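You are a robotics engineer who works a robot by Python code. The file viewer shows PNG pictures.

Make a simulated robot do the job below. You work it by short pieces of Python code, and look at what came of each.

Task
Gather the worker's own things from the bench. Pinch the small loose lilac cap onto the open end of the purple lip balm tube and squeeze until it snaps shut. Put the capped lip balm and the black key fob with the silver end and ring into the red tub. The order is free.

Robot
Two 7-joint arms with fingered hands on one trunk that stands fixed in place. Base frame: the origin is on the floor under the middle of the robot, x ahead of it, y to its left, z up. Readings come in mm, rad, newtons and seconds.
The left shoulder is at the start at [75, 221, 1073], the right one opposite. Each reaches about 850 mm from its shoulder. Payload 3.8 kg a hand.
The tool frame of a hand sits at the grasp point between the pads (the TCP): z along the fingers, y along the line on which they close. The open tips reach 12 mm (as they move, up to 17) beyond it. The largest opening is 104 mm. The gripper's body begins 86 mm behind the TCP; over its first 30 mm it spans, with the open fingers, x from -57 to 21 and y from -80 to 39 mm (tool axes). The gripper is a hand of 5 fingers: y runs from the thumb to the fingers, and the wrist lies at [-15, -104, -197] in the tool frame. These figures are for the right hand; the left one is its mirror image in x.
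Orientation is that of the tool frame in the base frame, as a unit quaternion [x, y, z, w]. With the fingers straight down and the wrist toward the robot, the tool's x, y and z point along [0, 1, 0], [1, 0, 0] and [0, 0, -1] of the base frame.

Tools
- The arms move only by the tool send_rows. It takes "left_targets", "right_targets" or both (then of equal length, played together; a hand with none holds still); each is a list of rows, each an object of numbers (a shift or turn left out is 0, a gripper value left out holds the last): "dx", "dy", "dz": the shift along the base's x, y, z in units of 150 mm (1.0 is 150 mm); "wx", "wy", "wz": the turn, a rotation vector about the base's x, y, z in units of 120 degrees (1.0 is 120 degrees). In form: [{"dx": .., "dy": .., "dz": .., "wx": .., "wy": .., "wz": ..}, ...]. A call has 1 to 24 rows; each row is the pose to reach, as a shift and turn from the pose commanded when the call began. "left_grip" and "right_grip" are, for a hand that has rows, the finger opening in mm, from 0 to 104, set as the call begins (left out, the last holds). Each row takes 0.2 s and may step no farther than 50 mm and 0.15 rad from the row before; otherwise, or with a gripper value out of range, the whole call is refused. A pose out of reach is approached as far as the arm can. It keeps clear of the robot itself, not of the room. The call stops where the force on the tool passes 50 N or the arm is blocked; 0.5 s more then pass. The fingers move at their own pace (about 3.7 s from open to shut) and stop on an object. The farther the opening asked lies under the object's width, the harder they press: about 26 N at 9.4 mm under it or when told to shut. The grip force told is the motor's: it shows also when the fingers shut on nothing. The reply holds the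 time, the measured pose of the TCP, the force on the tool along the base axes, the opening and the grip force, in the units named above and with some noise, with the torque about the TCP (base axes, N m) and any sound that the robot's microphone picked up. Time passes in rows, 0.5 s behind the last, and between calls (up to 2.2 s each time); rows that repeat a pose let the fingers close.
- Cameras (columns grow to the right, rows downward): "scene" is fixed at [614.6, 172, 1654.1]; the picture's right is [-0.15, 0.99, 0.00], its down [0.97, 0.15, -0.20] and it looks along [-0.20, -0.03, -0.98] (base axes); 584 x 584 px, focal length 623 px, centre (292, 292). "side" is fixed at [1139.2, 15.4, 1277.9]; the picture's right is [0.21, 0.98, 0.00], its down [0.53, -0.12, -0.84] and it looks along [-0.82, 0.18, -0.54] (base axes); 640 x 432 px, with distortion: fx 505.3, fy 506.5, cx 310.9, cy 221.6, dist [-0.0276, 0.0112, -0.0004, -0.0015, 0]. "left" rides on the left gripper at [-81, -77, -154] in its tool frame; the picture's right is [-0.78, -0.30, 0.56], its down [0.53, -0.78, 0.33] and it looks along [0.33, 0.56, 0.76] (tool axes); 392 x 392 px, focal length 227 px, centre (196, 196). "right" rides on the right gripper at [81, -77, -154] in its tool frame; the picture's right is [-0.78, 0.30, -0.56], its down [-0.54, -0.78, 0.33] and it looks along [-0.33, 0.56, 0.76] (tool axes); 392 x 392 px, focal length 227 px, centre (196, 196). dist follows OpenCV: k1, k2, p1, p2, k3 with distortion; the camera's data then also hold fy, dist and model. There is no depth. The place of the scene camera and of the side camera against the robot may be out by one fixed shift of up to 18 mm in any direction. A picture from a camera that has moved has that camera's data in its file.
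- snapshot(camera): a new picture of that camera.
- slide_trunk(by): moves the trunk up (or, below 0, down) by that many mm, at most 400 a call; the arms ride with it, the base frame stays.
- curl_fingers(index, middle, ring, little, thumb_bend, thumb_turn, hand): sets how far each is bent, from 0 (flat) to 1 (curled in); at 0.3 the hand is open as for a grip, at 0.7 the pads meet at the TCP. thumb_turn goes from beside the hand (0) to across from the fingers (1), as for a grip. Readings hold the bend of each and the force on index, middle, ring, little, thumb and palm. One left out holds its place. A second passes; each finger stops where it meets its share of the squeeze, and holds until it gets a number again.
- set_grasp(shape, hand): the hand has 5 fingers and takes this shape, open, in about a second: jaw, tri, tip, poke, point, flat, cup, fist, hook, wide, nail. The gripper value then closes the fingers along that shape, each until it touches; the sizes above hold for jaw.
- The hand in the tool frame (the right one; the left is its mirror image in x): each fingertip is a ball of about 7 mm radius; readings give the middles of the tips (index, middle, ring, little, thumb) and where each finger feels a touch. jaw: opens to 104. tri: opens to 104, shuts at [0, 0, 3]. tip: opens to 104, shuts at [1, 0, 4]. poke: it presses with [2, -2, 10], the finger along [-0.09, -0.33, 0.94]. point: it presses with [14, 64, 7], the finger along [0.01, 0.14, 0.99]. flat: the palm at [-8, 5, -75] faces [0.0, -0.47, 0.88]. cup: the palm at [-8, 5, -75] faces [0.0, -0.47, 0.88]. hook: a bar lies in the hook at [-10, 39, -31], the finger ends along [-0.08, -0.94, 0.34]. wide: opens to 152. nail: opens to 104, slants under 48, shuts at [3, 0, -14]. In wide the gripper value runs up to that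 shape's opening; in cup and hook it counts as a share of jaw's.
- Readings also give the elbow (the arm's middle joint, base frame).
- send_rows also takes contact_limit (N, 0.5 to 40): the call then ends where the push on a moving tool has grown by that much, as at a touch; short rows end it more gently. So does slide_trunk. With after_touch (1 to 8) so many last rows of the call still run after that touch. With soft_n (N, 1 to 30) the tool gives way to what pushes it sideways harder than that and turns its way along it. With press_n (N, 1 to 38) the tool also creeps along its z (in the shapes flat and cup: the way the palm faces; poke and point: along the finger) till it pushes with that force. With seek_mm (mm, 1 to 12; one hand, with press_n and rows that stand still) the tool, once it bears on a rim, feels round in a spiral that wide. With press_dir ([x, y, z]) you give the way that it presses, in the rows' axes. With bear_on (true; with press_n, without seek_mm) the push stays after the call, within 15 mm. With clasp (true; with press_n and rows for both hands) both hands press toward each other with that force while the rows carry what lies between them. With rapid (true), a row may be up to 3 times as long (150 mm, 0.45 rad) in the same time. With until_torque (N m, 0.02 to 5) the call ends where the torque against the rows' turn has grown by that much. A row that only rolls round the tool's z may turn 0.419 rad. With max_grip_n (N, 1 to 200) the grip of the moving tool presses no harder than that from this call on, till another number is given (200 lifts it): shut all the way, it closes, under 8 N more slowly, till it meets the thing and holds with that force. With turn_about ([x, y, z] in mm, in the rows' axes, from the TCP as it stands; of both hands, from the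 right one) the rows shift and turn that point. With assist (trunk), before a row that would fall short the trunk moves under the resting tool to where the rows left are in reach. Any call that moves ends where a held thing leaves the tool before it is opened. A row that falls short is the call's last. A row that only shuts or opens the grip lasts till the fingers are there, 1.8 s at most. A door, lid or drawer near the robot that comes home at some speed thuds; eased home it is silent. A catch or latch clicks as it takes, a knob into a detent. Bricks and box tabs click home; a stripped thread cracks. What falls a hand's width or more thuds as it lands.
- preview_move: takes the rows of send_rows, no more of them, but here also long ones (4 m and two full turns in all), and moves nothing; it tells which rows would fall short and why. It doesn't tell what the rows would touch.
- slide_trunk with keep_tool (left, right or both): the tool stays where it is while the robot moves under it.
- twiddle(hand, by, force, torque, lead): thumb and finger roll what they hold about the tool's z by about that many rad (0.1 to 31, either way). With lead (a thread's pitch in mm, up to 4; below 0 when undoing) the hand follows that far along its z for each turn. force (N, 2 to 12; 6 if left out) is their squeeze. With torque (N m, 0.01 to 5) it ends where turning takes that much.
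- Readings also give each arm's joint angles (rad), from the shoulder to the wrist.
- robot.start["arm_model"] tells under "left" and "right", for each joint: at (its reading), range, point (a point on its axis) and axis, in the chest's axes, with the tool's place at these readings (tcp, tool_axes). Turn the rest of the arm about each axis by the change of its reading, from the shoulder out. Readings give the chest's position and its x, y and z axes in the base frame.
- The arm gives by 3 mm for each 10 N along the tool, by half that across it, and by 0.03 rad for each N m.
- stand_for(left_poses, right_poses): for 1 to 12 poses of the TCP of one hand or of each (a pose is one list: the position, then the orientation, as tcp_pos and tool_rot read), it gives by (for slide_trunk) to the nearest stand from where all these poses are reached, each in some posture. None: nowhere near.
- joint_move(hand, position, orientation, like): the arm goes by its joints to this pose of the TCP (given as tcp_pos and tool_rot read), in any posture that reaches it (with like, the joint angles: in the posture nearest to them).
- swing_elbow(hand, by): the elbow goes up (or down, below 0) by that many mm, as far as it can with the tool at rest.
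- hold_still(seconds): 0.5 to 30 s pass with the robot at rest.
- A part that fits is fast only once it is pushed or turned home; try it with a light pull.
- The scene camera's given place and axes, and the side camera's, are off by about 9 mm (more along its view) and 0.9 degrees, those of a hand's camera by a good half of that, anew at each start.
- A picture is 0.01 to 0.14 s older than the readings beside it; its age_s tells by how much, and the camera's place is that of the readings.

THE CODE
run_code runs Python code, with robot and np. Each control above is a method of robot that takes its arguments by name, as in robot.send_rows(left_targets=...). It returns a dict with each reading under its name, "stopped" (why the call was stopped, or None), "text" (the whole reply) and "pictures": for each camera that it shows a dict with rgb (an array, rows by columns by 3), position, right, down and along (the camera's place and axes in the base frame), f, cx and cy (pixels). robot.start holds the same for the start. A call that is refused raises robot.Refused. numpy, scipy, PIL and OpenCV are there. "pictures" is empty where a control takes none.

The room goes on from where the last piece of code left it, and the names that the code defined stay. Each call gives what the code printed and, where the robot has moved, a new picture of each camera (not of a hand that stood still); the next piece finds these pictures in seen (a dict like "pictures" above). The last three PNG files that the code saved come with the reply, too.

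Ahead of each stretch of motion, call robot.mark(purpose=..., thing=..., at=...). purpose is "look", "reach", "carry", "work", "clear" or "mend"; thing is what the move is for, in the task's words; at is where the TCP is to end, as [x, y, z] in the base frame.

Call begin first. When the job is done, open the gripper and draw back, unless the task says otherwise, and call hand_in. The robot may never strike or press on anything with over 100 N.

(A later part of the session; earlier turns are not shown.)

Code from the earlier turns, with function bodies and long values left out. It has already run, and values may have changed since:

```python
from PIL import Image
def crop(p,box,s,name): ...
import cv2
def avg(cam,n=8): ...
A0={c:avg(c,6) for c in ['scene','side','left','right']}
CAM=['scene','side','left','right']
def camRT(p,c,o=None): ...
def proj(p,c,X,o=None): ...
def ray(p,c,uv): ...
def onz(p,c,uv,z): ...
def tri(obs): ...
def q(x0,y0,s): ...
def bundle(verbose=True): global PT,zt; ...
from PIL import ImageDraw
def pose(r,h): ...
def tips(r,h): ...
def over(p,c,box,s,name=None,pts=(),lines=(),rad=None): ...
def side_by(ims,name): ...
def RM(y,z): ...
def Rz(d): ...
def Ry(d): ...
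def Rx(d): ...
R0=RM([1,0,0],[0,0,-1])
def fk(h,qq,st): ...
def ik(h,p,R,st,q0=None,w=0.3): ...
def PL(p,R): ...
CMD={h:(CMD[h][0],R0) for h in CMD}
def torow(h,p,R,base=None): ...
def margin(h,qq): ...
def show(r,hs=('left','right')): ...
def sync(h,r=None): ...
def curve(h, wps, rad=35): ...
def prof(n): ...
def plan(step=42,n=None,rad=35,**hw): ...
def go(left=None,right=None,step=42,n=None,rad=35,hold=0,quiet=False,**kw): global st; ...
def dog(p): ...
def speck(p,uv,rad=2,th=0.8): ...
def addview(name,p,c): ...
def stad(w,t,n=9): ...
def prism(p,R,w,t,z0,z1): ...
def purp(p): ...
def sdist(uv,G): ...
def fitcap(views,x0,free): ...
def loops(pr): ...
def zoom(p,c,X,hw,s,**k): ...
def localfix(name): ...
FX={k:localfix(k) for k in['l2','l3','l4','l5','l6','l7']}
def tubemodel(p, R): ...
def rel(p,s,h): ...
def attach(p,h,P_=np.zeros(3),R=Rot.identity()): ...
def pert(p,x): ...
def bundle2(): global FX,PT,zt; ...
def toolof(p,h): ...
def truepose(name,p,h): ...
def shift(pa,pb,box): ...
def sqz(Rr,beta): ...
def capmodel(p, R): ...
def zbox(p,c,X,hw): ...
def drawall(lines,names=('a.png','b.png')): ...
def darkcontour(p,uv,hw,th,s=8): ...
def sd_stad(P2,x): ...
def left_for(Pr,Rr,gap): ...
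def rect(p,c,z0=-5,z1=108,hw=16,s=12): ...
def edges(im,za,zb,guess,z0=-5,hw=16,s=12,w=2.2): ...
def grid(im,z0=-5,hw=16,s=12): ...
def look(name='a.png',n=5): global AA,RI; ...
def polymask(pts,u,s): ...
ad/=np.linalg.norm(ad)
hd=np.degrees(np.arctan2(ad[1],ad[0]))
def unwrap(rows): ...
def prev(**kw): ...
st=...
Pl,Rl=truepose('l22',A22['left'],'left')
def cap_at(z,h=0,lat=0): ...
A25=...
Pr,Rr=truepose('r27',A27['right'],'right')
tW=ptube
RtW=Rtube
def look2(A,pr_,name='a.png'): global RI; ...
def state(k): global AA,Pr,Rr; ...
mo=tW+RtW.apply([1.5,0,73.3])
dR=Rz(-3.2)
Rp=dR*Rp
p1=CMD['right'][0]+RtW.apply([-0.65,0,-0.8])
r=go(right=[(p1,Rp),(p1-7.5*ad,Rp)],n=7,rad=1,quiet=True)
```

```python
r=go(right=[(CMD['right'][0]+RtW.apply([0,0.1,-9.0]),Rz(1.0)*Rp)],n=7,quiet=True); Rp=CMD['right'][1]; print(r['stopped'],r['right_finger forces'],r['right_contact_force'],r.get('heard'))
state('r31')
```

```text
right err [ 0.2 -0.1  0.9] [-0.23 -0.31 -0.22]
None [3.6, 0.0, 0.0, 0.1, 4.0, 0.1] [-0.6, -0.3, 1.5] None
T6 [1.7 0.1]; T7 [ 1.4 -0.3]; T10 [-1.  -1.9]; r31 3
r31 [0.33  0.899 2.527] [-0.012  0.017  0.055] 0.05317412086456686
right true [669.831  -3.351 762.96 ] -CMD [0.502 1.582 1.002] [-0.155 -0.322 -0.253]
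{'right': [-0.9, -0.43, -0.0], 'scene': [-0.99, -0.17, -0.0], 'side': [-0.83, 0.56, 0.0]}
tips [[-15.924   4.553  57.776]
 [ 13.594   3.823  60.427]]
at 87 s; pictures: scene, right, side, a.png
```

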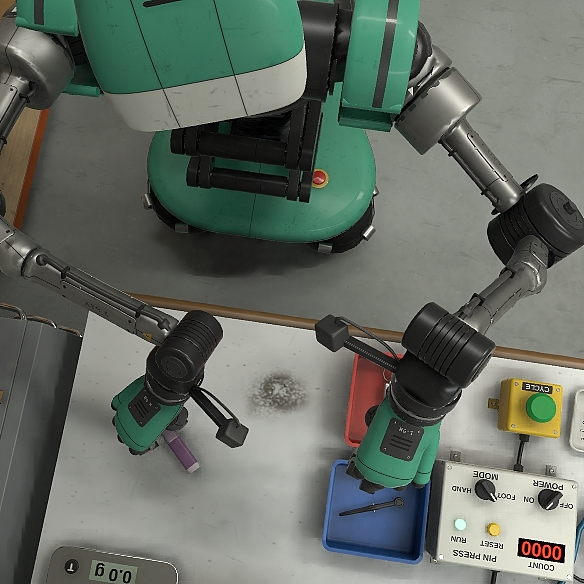

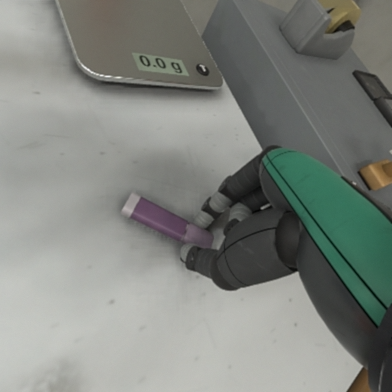

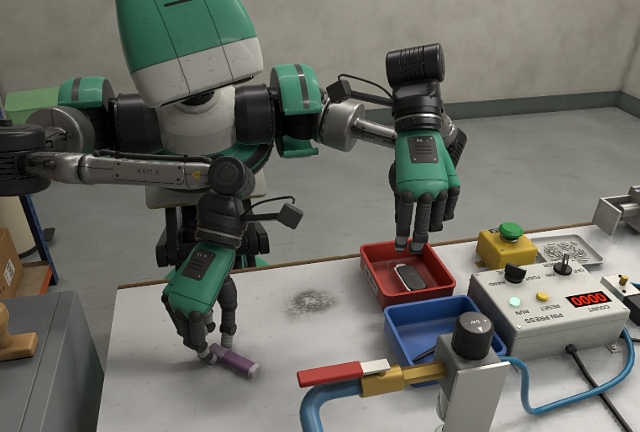

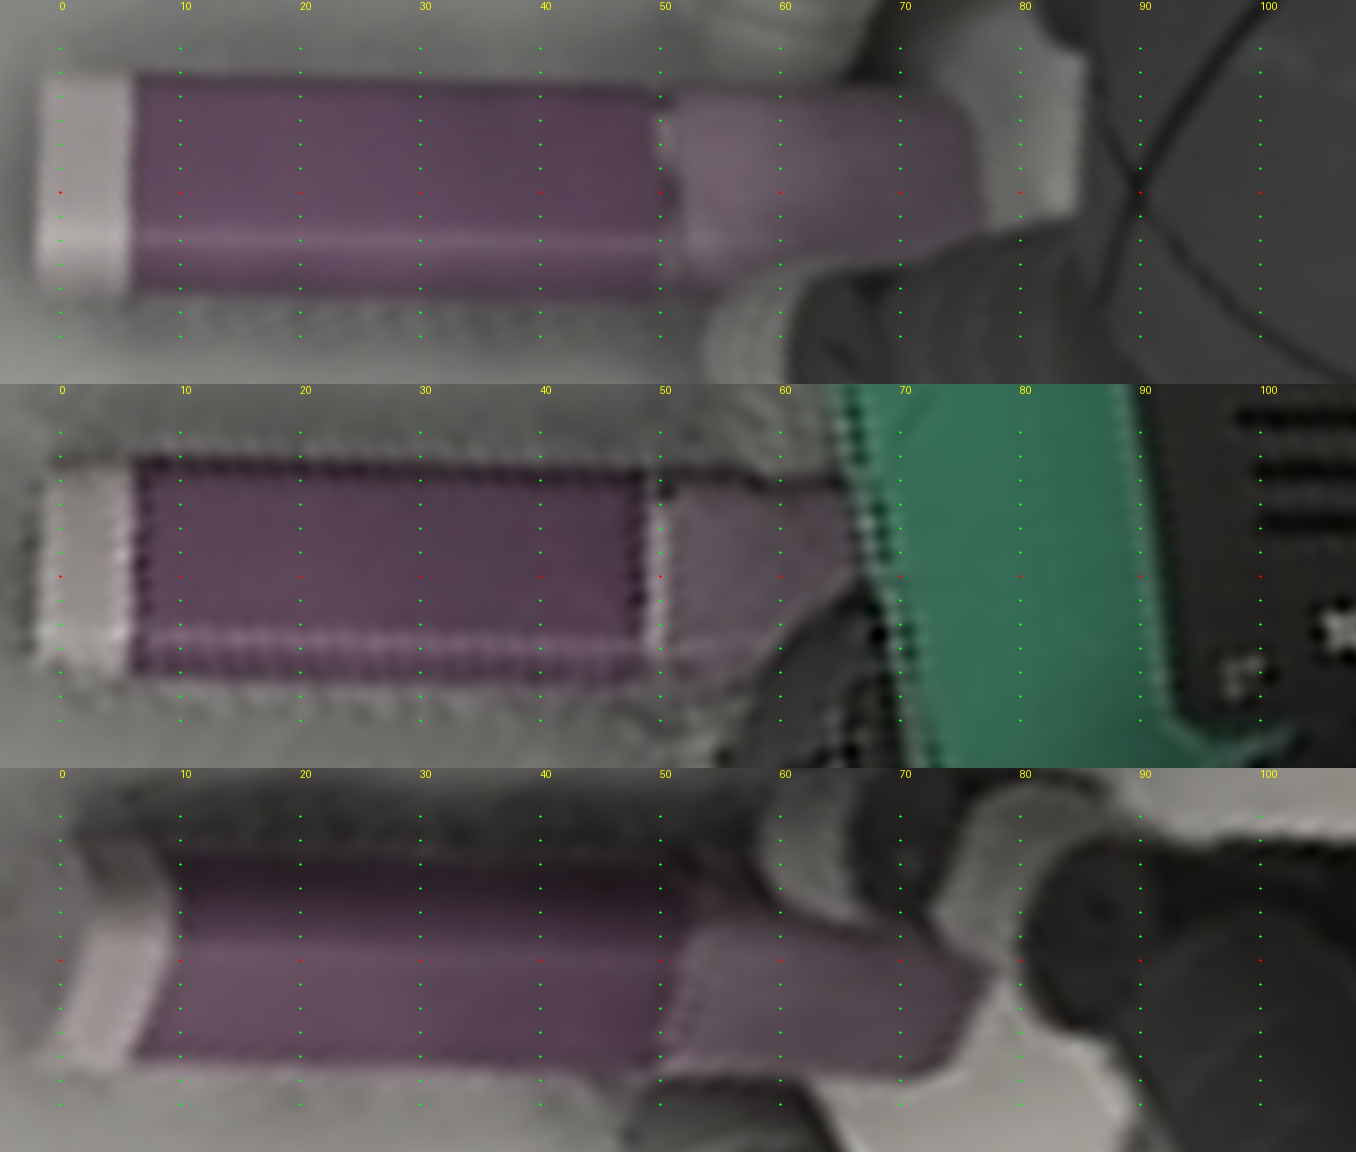

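```python
print('rack foot',onz(A0['side'],'side',(50,266),0),onz(A0['scene'],'scene',(24,256),0))
cen=tW+RtW.apply([0.2,0,36.1]); yq=hd+180-0.9; Rq=Rz(yq)*R0; gq=cen+Rq.apply([0,1.0,0]); gq[2]=762.5; print(gq,yq)
rpark=np.array([520,-185,880.]); Rpark=Rz(15)*R0
print(ik('right',rpark,Rpark,st)[2].round()); o=ik('left',gq,Rq,st); print(o[0],o[1],o[2].round())
rw=[(CMD['right'][0]+[0,0,45],Rp),(rpark,Rpark)]; lw=[(gq+[-8,30,85],Rz(-12)*Rq),(gq+[0,0,55],Rq),(gq+[0,0,22],Rq)]
pl=plan(step=40,left=lw,right=rw); print(len(pl['left']))
def keypts(h,p,R):
    s=1 if h=='right' else -1
    return p+R.apply(np.array([[0,60,0],[0,-60,0],[-15*s,0,-80],[-15*s,-50,-130],[-15*s,-104,-197],[81*s,-77,-154]],float))
print([round(np.linalg.norm(keypts('left',*a)[:,None]-keypts('right',*b)[None],axis=2).min()) for a,b in zip(pl['left'],pl['right'])])
r=prev(left=pl['left']+[(gq,Rq),(gq+[0,0,65],Rq),([584,258,830],R0),([584,258,768],R0)],right=pl['right']+[(rpark,Rpark)]*4)
```

```text
rack foot [-667.901 -674.591    0.   ] [ 310.642 -623.639    0.   ]
[687.581  13.957 762.5  ] 46.91418846034325
[[ 149. -153.  882.]
 [ 149. -222.  882.]
 [ 182. -302.  888.]
 [ 283. -480.  920.]
 [ 342. -410.  979.]
 [ 423. -227. 1077.]
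 [ 455. -218. 1033.]]
[ 2.33   0.13  -1.671  1.251  1.202 -1.793  1.855] 0.003795483213387829 [[148. 152. 882.]
 [148. 220. 882.]
 [233. 232. 903.]
 [434. 229. 949.]
 [506. 148. 957.]
 [605. -52. 960.]
 [628. -28. 916.]]
12
[159, 126, 88, 47, 39, 76, 89, 104, 133, 149, 148, 149]
every row is in reach
left fingertips at the last pose, as now bent (base frame): [[599.0, 249.0, 764.0], [599.0, 266.0, 764.0], [577.0, 283.0, 824.0], [576.0, 294.0, 830.0], [568.0, 258.0, 765.0]]
right fingertips at the last pose, as now bent (base frame): [[535.0, -180.0, 877.0], [519.0, -193.0, 933.0], [520.0, -210.0, 941.0], [522.0, -222.0, 947.0], [505.0, -187.0, 877.0]]
at 87 s; pictures: scene, side
```

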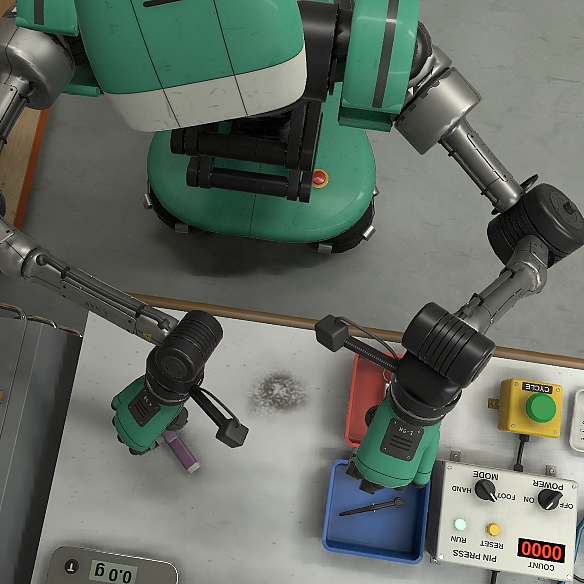

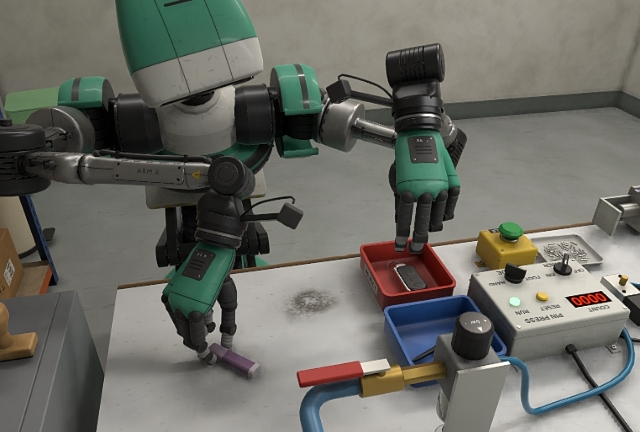

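```python
rpark=np.array([515,-175,875.]); Rpark=Rz(15)*R0
robot.mark(purpose='clear',thing='lilac cap',at=rpark.tolist())
r=go(right=[(CMD['right'][0]+[0,0,0.6],Rp)],n=1,right_grip=28,quiet=True); print(r['stopped'],r['right_finger forces'])
r=go(right=[(CMD['right'][0]+[0,0,45],Rp),(rpark,Rpark)],step=42,quiet=True); print(r['stopped'],r['right_elbow'])
A32={c:avg(c,4) for c in ['right','side','scene']}; look2(A32,A32['right'])
robot.mark(purpose='reach',thing='purple lip balm tube with its cap',at=gq.tolist())
st=robot.set_grasp(shape='tip',hand='left'); print(st['left_fingertips'])
```

```text
right err [ 0.9  0.8 -0.8] [-0.23 -0.31 -0.22]
None [0.0, 0.0, 0.1, 0.0, 0.0, 0.0]
right err [-1.1  1.9 -0.4] [ 0.27 -0.21 -0.05]
None [270.8, -479.9, 942.2]
{'right': [-0.92, -0.39, 0.0], 'scene': [-0.99, -0.17, -0.0], 'side': [-0.83, 0.56, 0.0]}
[[-2.2, 57.8, 3.1], [9.1, -5.0, -43.3], [24.9, -7.6, -55.5], [35.4, -8.2, -61.6], [0.7, -57.4, 2.5]]
at 92 s; pictures: scene, right, left, side, a.png
```

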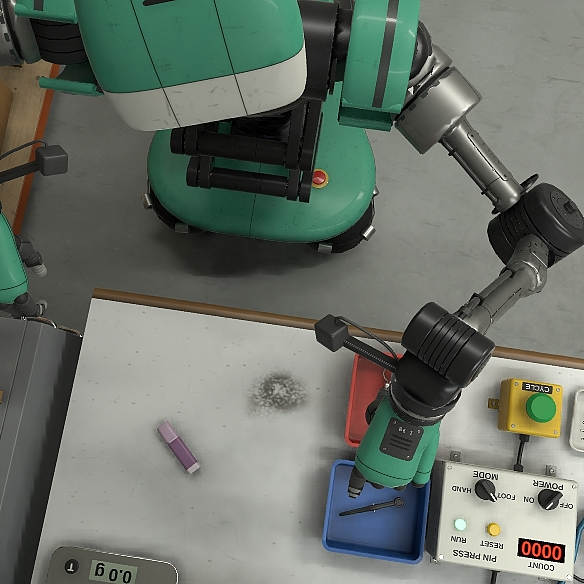

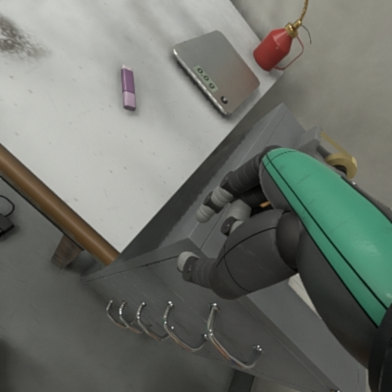

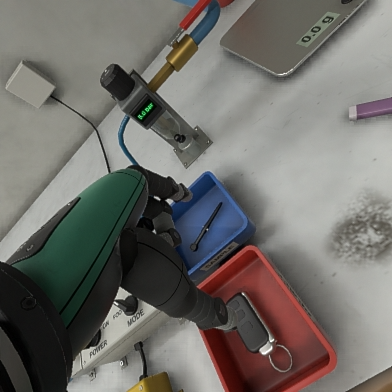

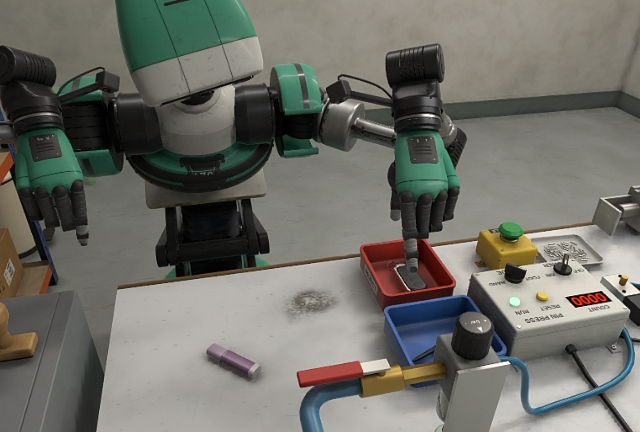

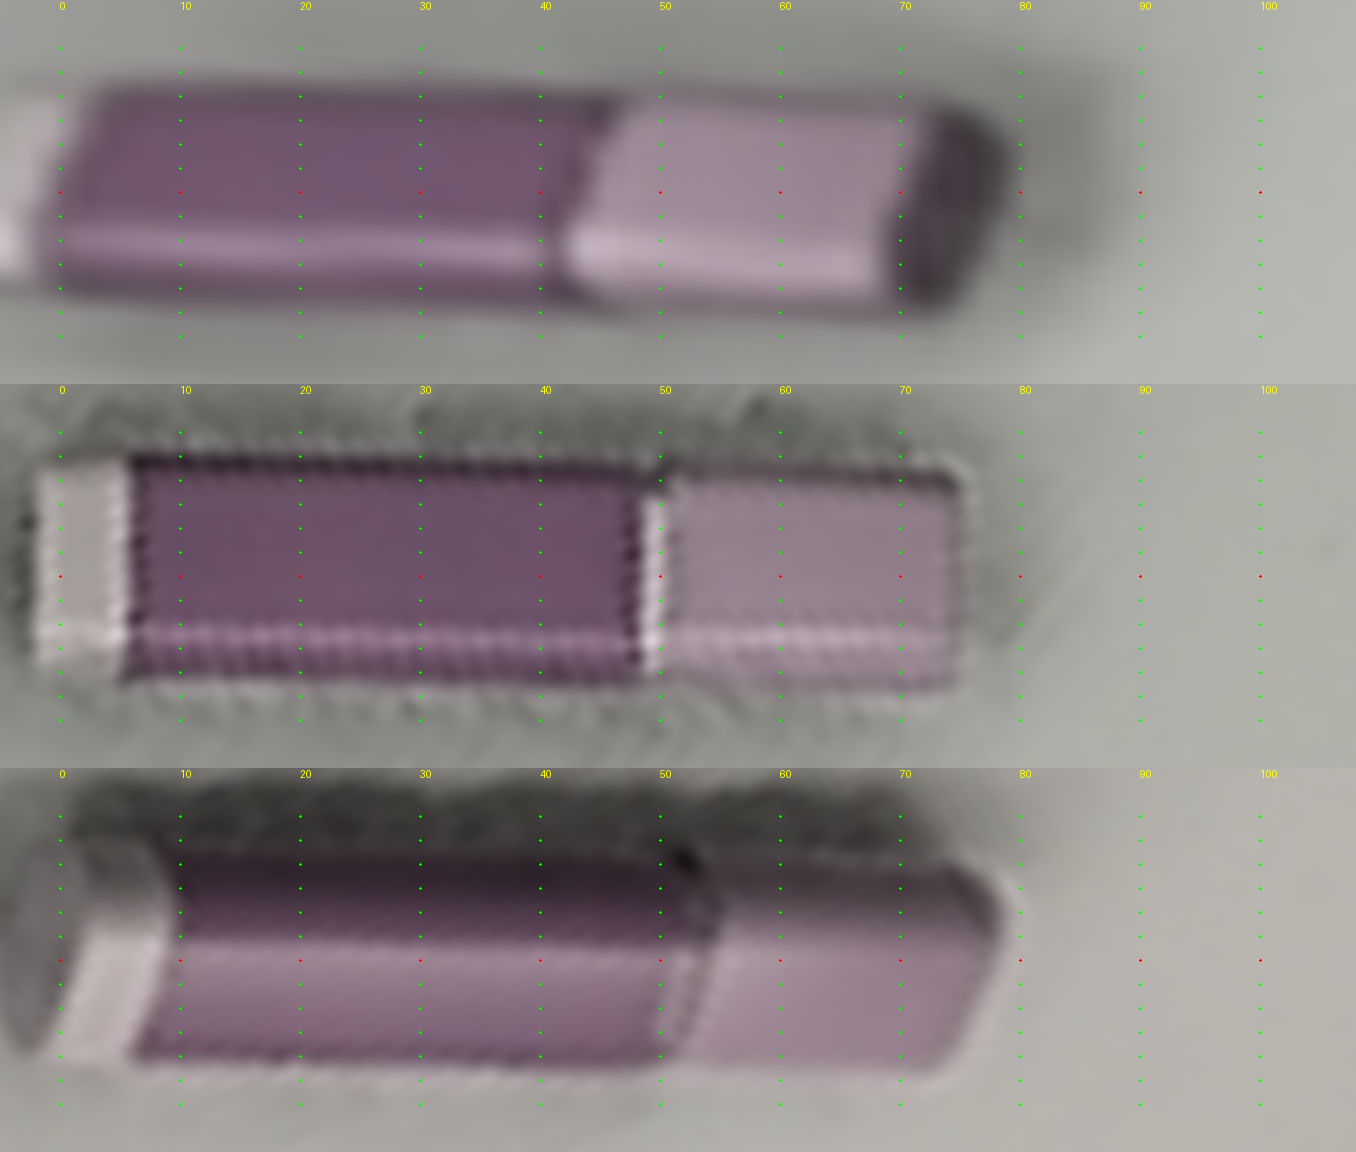

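```python
cen=tW+RtW.apply([0.3,0,36.5]); gq=cen+Rq.apply([0.4,0.6,0]); gq[2]=762.5
lw=[(gq+[-6,25,70],Rz(-10)*Rq),(gq+[0,0,45],Rq),(gq+[0,0,16],Rq)]
r=go(left=lw,step=38,rad=25,left_grip=90)
def stateL(k):
    global Pl,Rl,AA
    AA={c:avg(c,4) for c in CAM}
    Pl,Rl=truepose(k,AA['left'],'left')
    RI={c:rect(p,c,z0=-20,z1=95) for c,p in[('left',FX[k]),('right',AA['right']),('side',AA['side'])]}
    Image.fromarray(np.vstack([grid(v[0],z0=-20) for v in RI.values()])).save('a.png')
    print('tips',RtW.inv().apply(Pl+Rl.apply(np.array(st['left_fingertips'])[[4,0]])-tW))
stateL('l33')
side_by([zoom(p,c,gq,hw,s,pts=Pl+Rl.apply(np.array(st['left_fingertips'])[[4,0]]),rad=6.5) for p,c,hw,s in[(FX['l33'],'left',90,4),(AA['side'],'side',45,8)]],'b.png')
```

```text
left err [-1.2  0.  -1.3] [-0.04 -0.11  0.02]
t 94.7 stopped: None
  left_tcp_pos [685.6, 13.6, 777.2]
  left_tool_rot [0.367, 0.93, 0.0, 0.001]
  left_contact_force [0.3, 0.2, -0.1]
  left_ft_torque [0.0, 0.01, -0.01]
  left_grip_width 89.4
  left_gripper_force 0.1
  left_shape tip
  left_bend [0.35, 0.93, 0.95, 0.96, 0.36, 0.98]
  left_finger forces [0.0, 0.1, 0.0, 0.0, 0.0, 0.1]
  left_fingertips [[-0.3, 51.8, 3.8], [8.7, -3.7, -46.2], [24.6, -7.9, -54.4], [37.0, -7.5, -61.5], [-0.4, -52.9, 2.8]]
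  left_joint angles [2.309, 0.127, -1.599, 1.243, 1.155, -1.845, 1.827]
  left_elbow [435.0, 231.2, 946.4]
  left joints allow a turn about the tool's z of [2.793, -0.698]
  chest position [113.3, -0.3, 901.2]
T2 [-0.1  1.1]; T3 [-0.   0.9]; T8 [1.5 2.2]; T10 [0.4 0.7]; l33 4
l33 [-0.598 -1.344  0.288] [ 0.033  0.041 -0.066] 0.20566994637379132
left true [685.765  12.969 777.801] -CMD [-1.055 -0.606 -0.699] [ 0.109 -0.088 -0.122]
tips [[ -1.01   18.872  89.943]
 [  0.758  18.127 -14.744]]
at 95 s; pictures: scene, left, side, a.png, b.png
```

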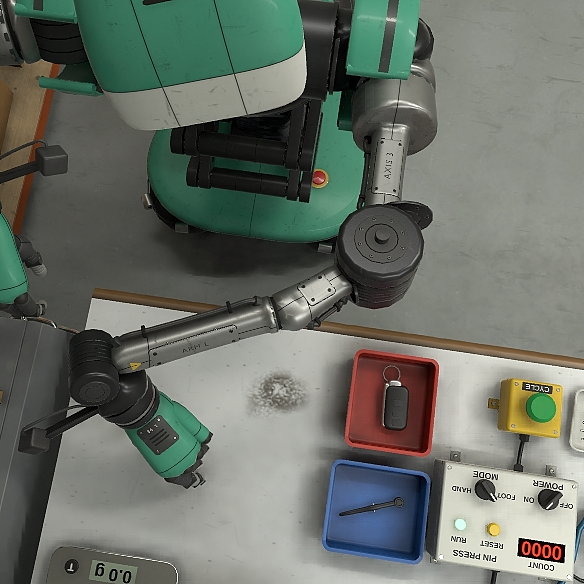

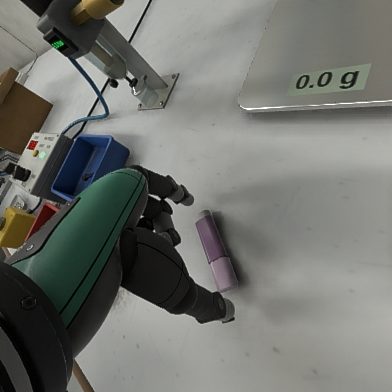

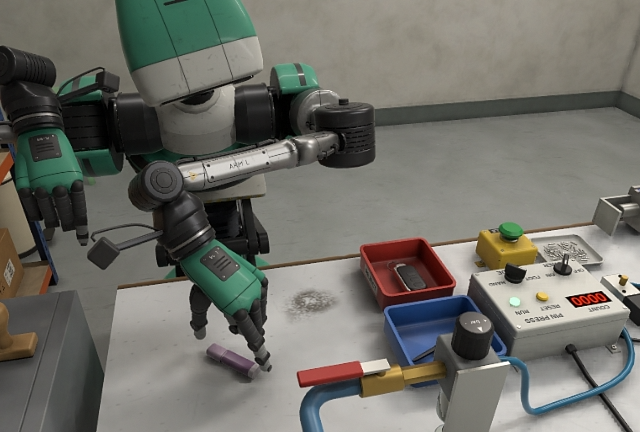

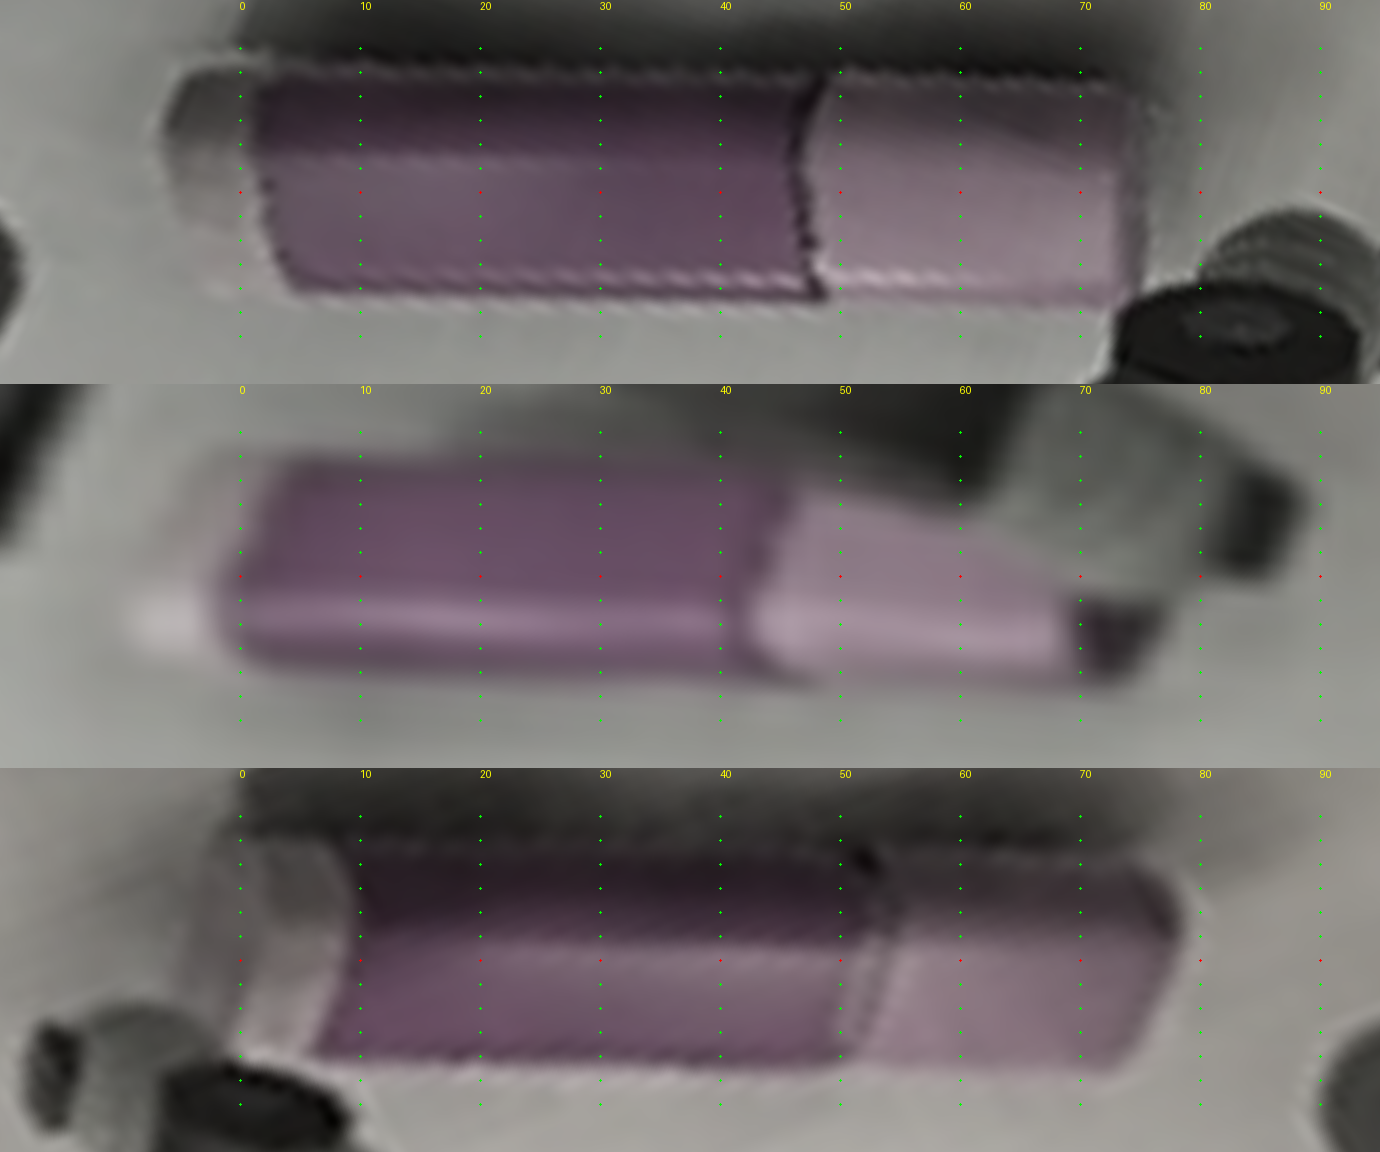

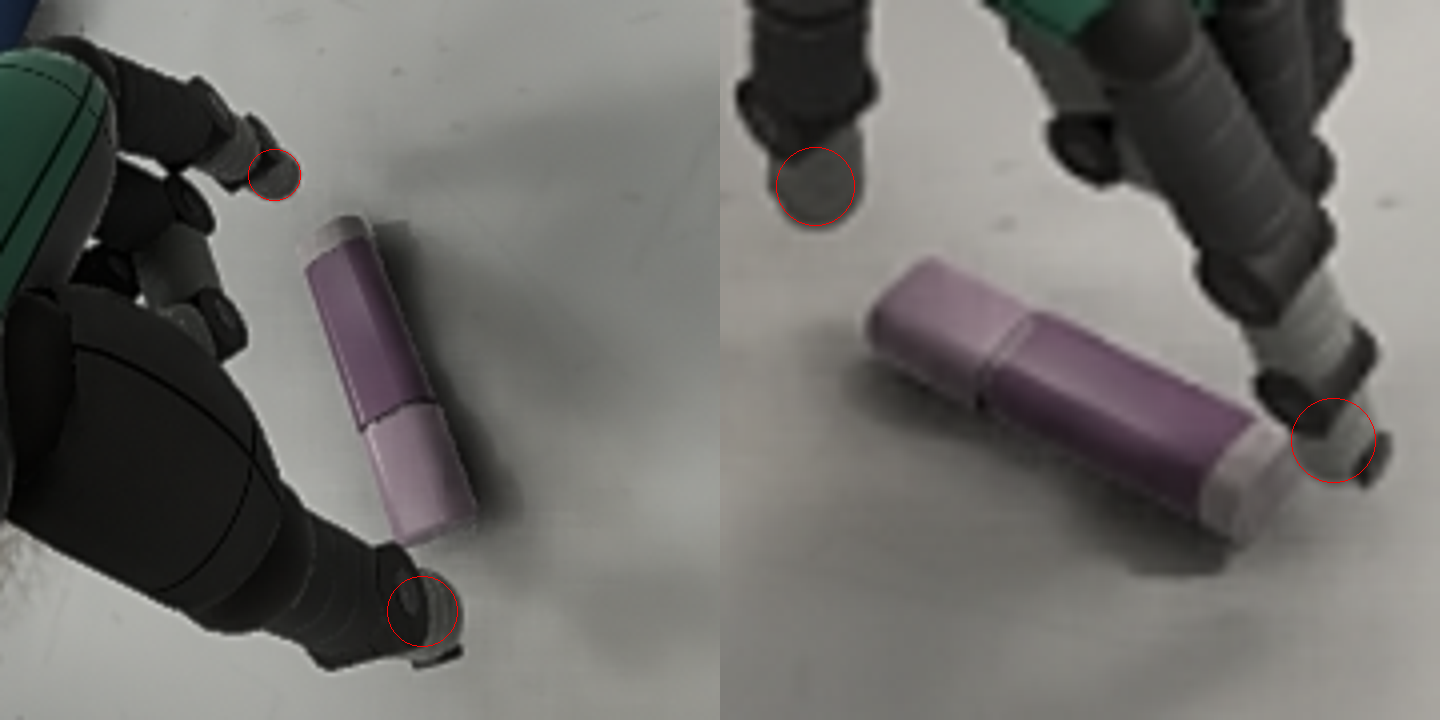

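```python
tgt=CMD['left'][0]+RtW.apply([0.3,-16.8,-0.6])
r=go(left=[(tgt,Rq)],n=7,contact_limit=3,quiet=True); print(r['stopped'],r['left_tcp_pos'],r['left_contact_force'],r['left_finger forces'],r.get('left_touch'))
CMD['left']=(np.array([tgt[0],tgt[1],CMD['left'][0][2]]),Rq)
robot.mark(purpose='work',thing='lilac cap on the lip balm tube',at=tgt.tolist())
r=go(left=[CMD['left']],n=1,left_grip=60,max_grip_n=5)
stateL('l34')
```

```text
left err [-0.3  0.6 -0.2] [ 0.11 -0.04 -0.24]
None [687.1, 14.4, 761.5] [0.6, 0.4, 0.2] [0.1, 0.1, 0.0, 0.1, 0.0, 0.1] None
left err [-0.3  0.4 -0.1] [ 0.    0.   -0.24]
t 101.5 stopped: None
  left_tcp_pos [687.1, 14.2, 761.6]
  left_tool_rot [0.369, 0.929, 0.0, 0.0]
  left_contact_force [0.1, -0.3, 0.7]
  left_mean force [0.08, -0.15, -0.15]
  left_ft_torque [-0.01, 0.02, 0.0]
  left_grip_width 71.6
  left_gripper_force 4.8
  left_shape tip
  left_bend [0.42, 1.0, 1.0, 1.0, 0.42, 1.0]
  left_finger forces [4.0, 0.1, 0.0, 0.0, 4.0, 0.1]
  left_fingertips [[-0.5, 42.5, 3.8], [8.8, -3.1, -57.8], [26.1, -4.5, -64.2], [37.0, -5.9, -69.4], [-0.1, -44.2, 3.8]]
  left_touch [[0.3, 38.3, 4.1], None, None, None, [-0.5, -37.8, 2.6]]
  left_joint angles [2.281, 0.131, -1.609, 1.253, 1.138, -1.829, 1.841]
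  left_elbow [437.8, 230.2, 936.1]
  left joints allow a turn about the tool's z of [2.793, -0.698]
  chest position [113.3, -0.3, 901.1]
T2 [ 0.6 -0. ]; T3 [ 0.7 -0.4]; T8 [0.8 0.2]; T10 [0.4 0.5]; l34 4
l34 [-0.127 -0.303 -0.801] [ 0.024 -0.006 -0.036] 0.1731338392410476
left true [687.163  13.038 761.934] -CMD [-0.283 -0.78   0.234] [ 0.117 -0.02  -0.178]
tips [[-0.213  2.058 80.25 ]
 [ 1.819  2.207 -6.427]]
at 104 s; pictures: scene, left, side, a.png
```

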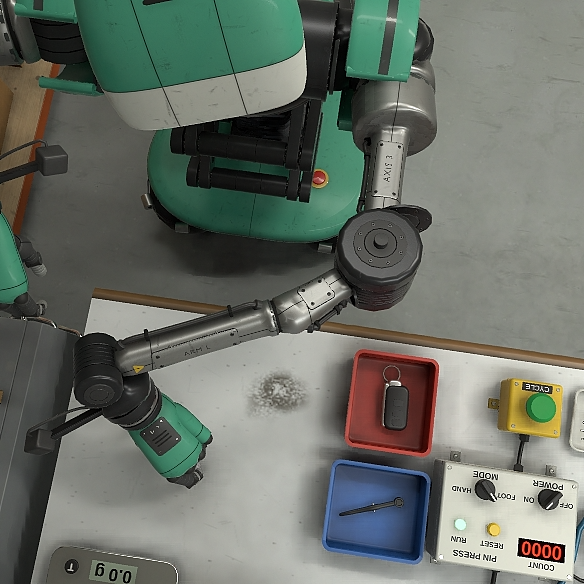

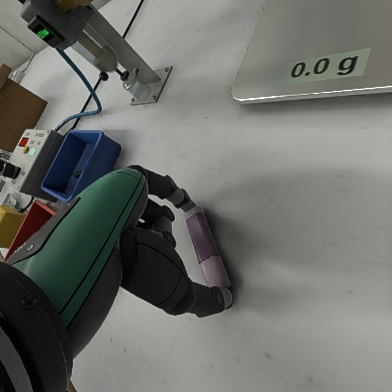

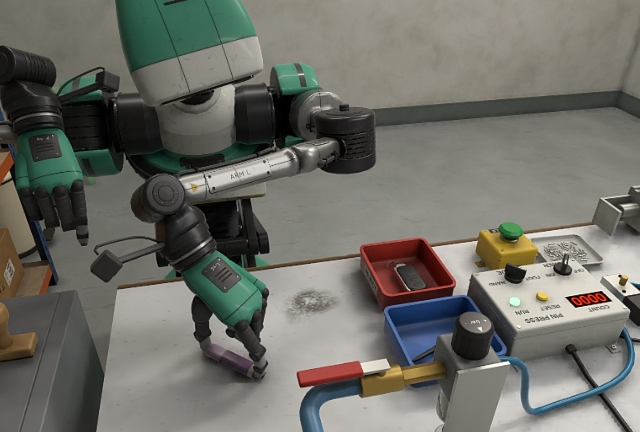

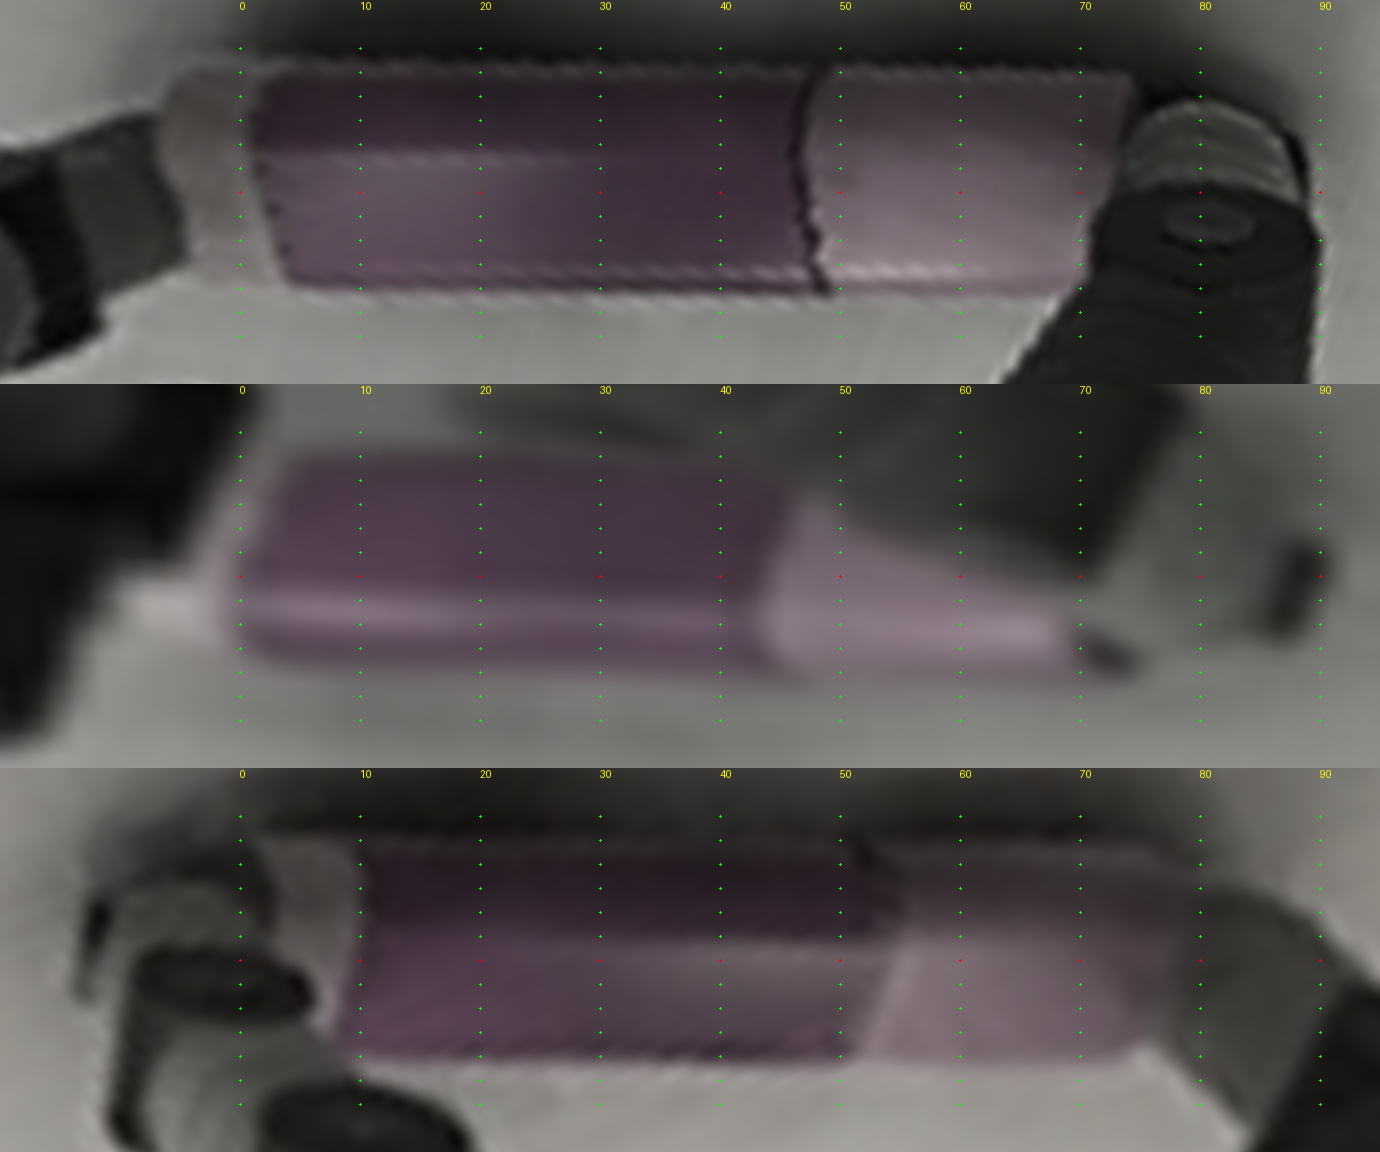

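```python
A34=AA
r=go(left=[CMD['left']],n=1,hold=2,left_grip=56,max_grip_n=13)
stateL('l35')
```

```text
left err [-0.3  0.4 -0.1] [ 0.    0.   -0.24]
t 111.7 stopped: None
  left_tcp_pos [687.1, 14.2, 761.6]
  left_tool_rot [0.369, 0.929, 0.0, 0.0]
  left_contact_force [0.5, 0.1, -0.7]
  left_mean force [-0.1, 0.03, -0.16]
  left_ft_torque [-0.02, 0.01, 0.02]
  left_grip_width 70.2
  left_gripper_force 13.5
  left_shape tip
  left_bend [0.43, 1.0, 1.0, 1.0, 0.42, 1.0]
  left_finger forces [12.7, 0.0, 0.0, 0.0, 12.5, 0.1]
  left_fingertips [[0.7, 40.6, 4.2], [9.8, -3.2, -59.0], [25.1, -3.8, -65.0], [36.8, -4.8, -69.8], [-0.7, -42.8, 2.1]]
  left_touch [[0.4, 37.3, 3.8], None, None, None, [-0.3, -38.1, 2.6]]
  left_joint angles [2.281, 0.131, -1.609, 1.253, 1.138, -1.829, 1.841]
  left_elbow [437.8, 230.2, 936.1]
  left joints allow a turn about the tool's z of [2.793, -0.698]
  chest position [113.3, -0.3, 901.1]
  heard snap
T2 [0.6 0. ]; T3 [ 0.7 -0.4]; T8 [0.8 0.2]; T10 [0.4 0.5]; l35 4
l35 [-0.135 -0.313 -0.774] [ 0.02  -0.005 -0.04 ] 0.1725965954246157
left true [687.17   13.018 761.953] -CMD [-0.276 -0.8    0.253] [ 0.114 -0.021 -0.184]
tips [[ 0.43   3.78  78.874]
 [ 0.606  1.823 -4.542]]
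at 114 s; pictures: scene, left, side, a.png
```

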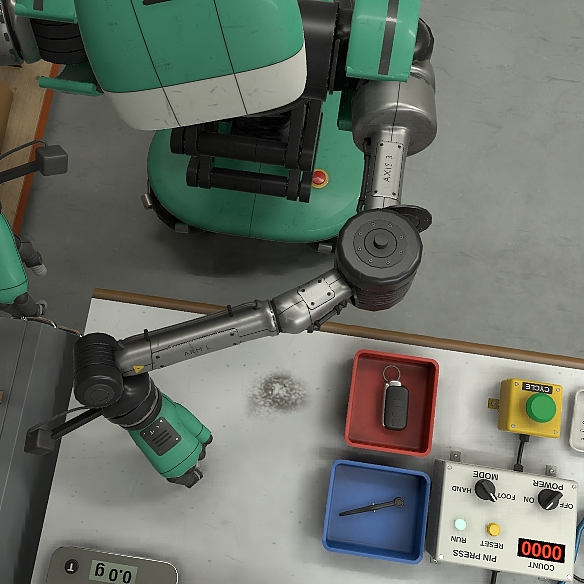

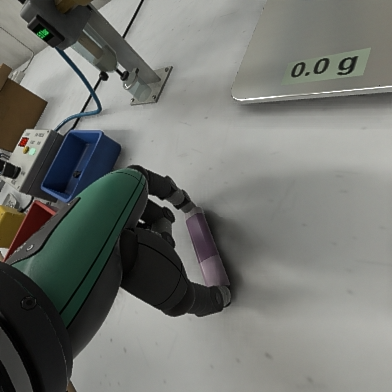

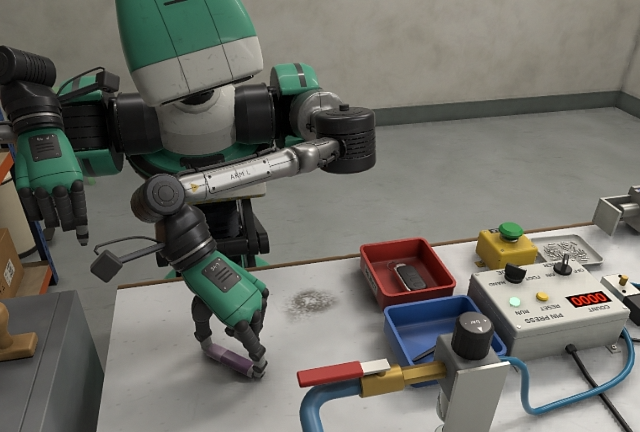

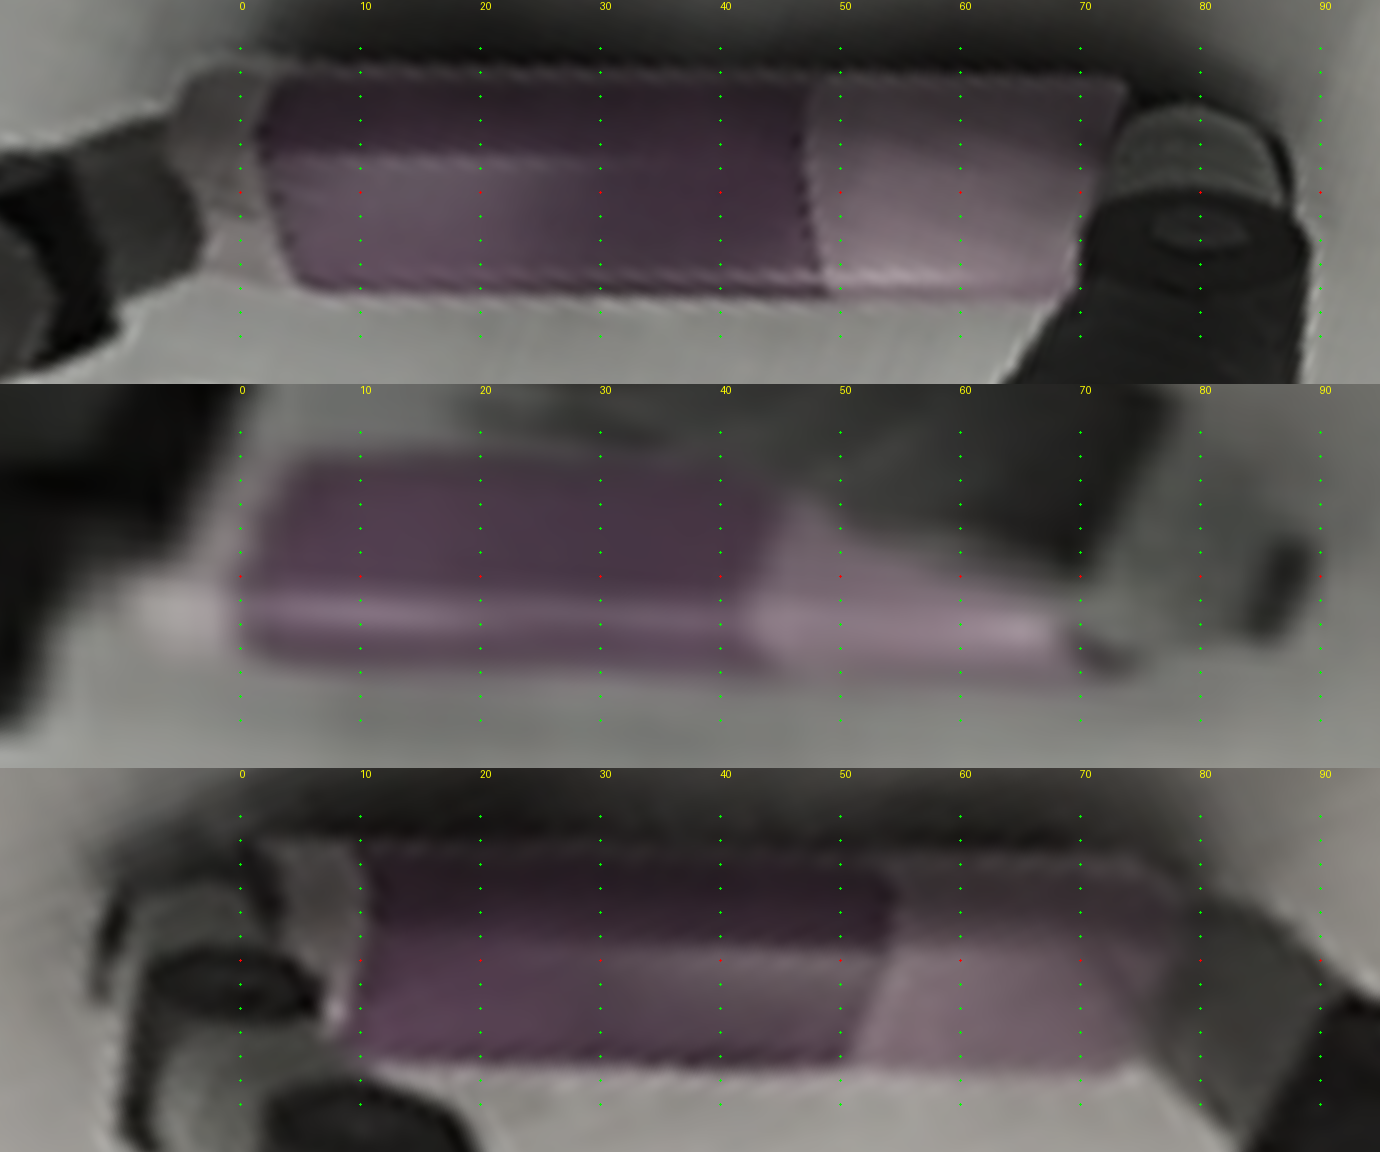

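```python
A35=AA; zr=zt+38
def ortho(p,c,z,x0=505,x1=665,y0=215,y1=360,s=6):
    gy,gx=np.meshgrid(np.arange(y0*s,y1*s)/s,np.arange(x0*s,x1*s)/s); U=proj(p,c,np.c_[gx.ravel(),gy.ravel(),np.full(gx.size,z)])-.5
    I=Image.fromarray(cv2.remap(p['rgb'],U[:,0].reshape(gx.shape).astype(np.float32),U[:,1].reshape(gx.shape).astype(np.float32),cv2.INTER_CUBIC)); d=ImageDraw.Draw(I)
    for x in range(510,x1,10):
        d.text((0,(x-x0)*s-5),str(x),fill=(0,0,255))
        for y in range(220,y1,10): d.ellipse([(y-y0)*s-1,(x-x0)*s-1,(y-y0)*s+1,(x-x0)*s+1],fill=(0,255,0))
    for y in range(220,y1,10): d.text(((y-y0)*s-8,0),str(y),fill=(0,0,255))
    return I
ortho(A35['scene'],'scene',zr).save('a.png'); ortho(A35['scene'],'scene',zt+12).save('b.png'); ortho(A25['left'],'left',zr).save('c.png')
```

```text
at 114 s; pictures: a.png, b.png, c.png
```

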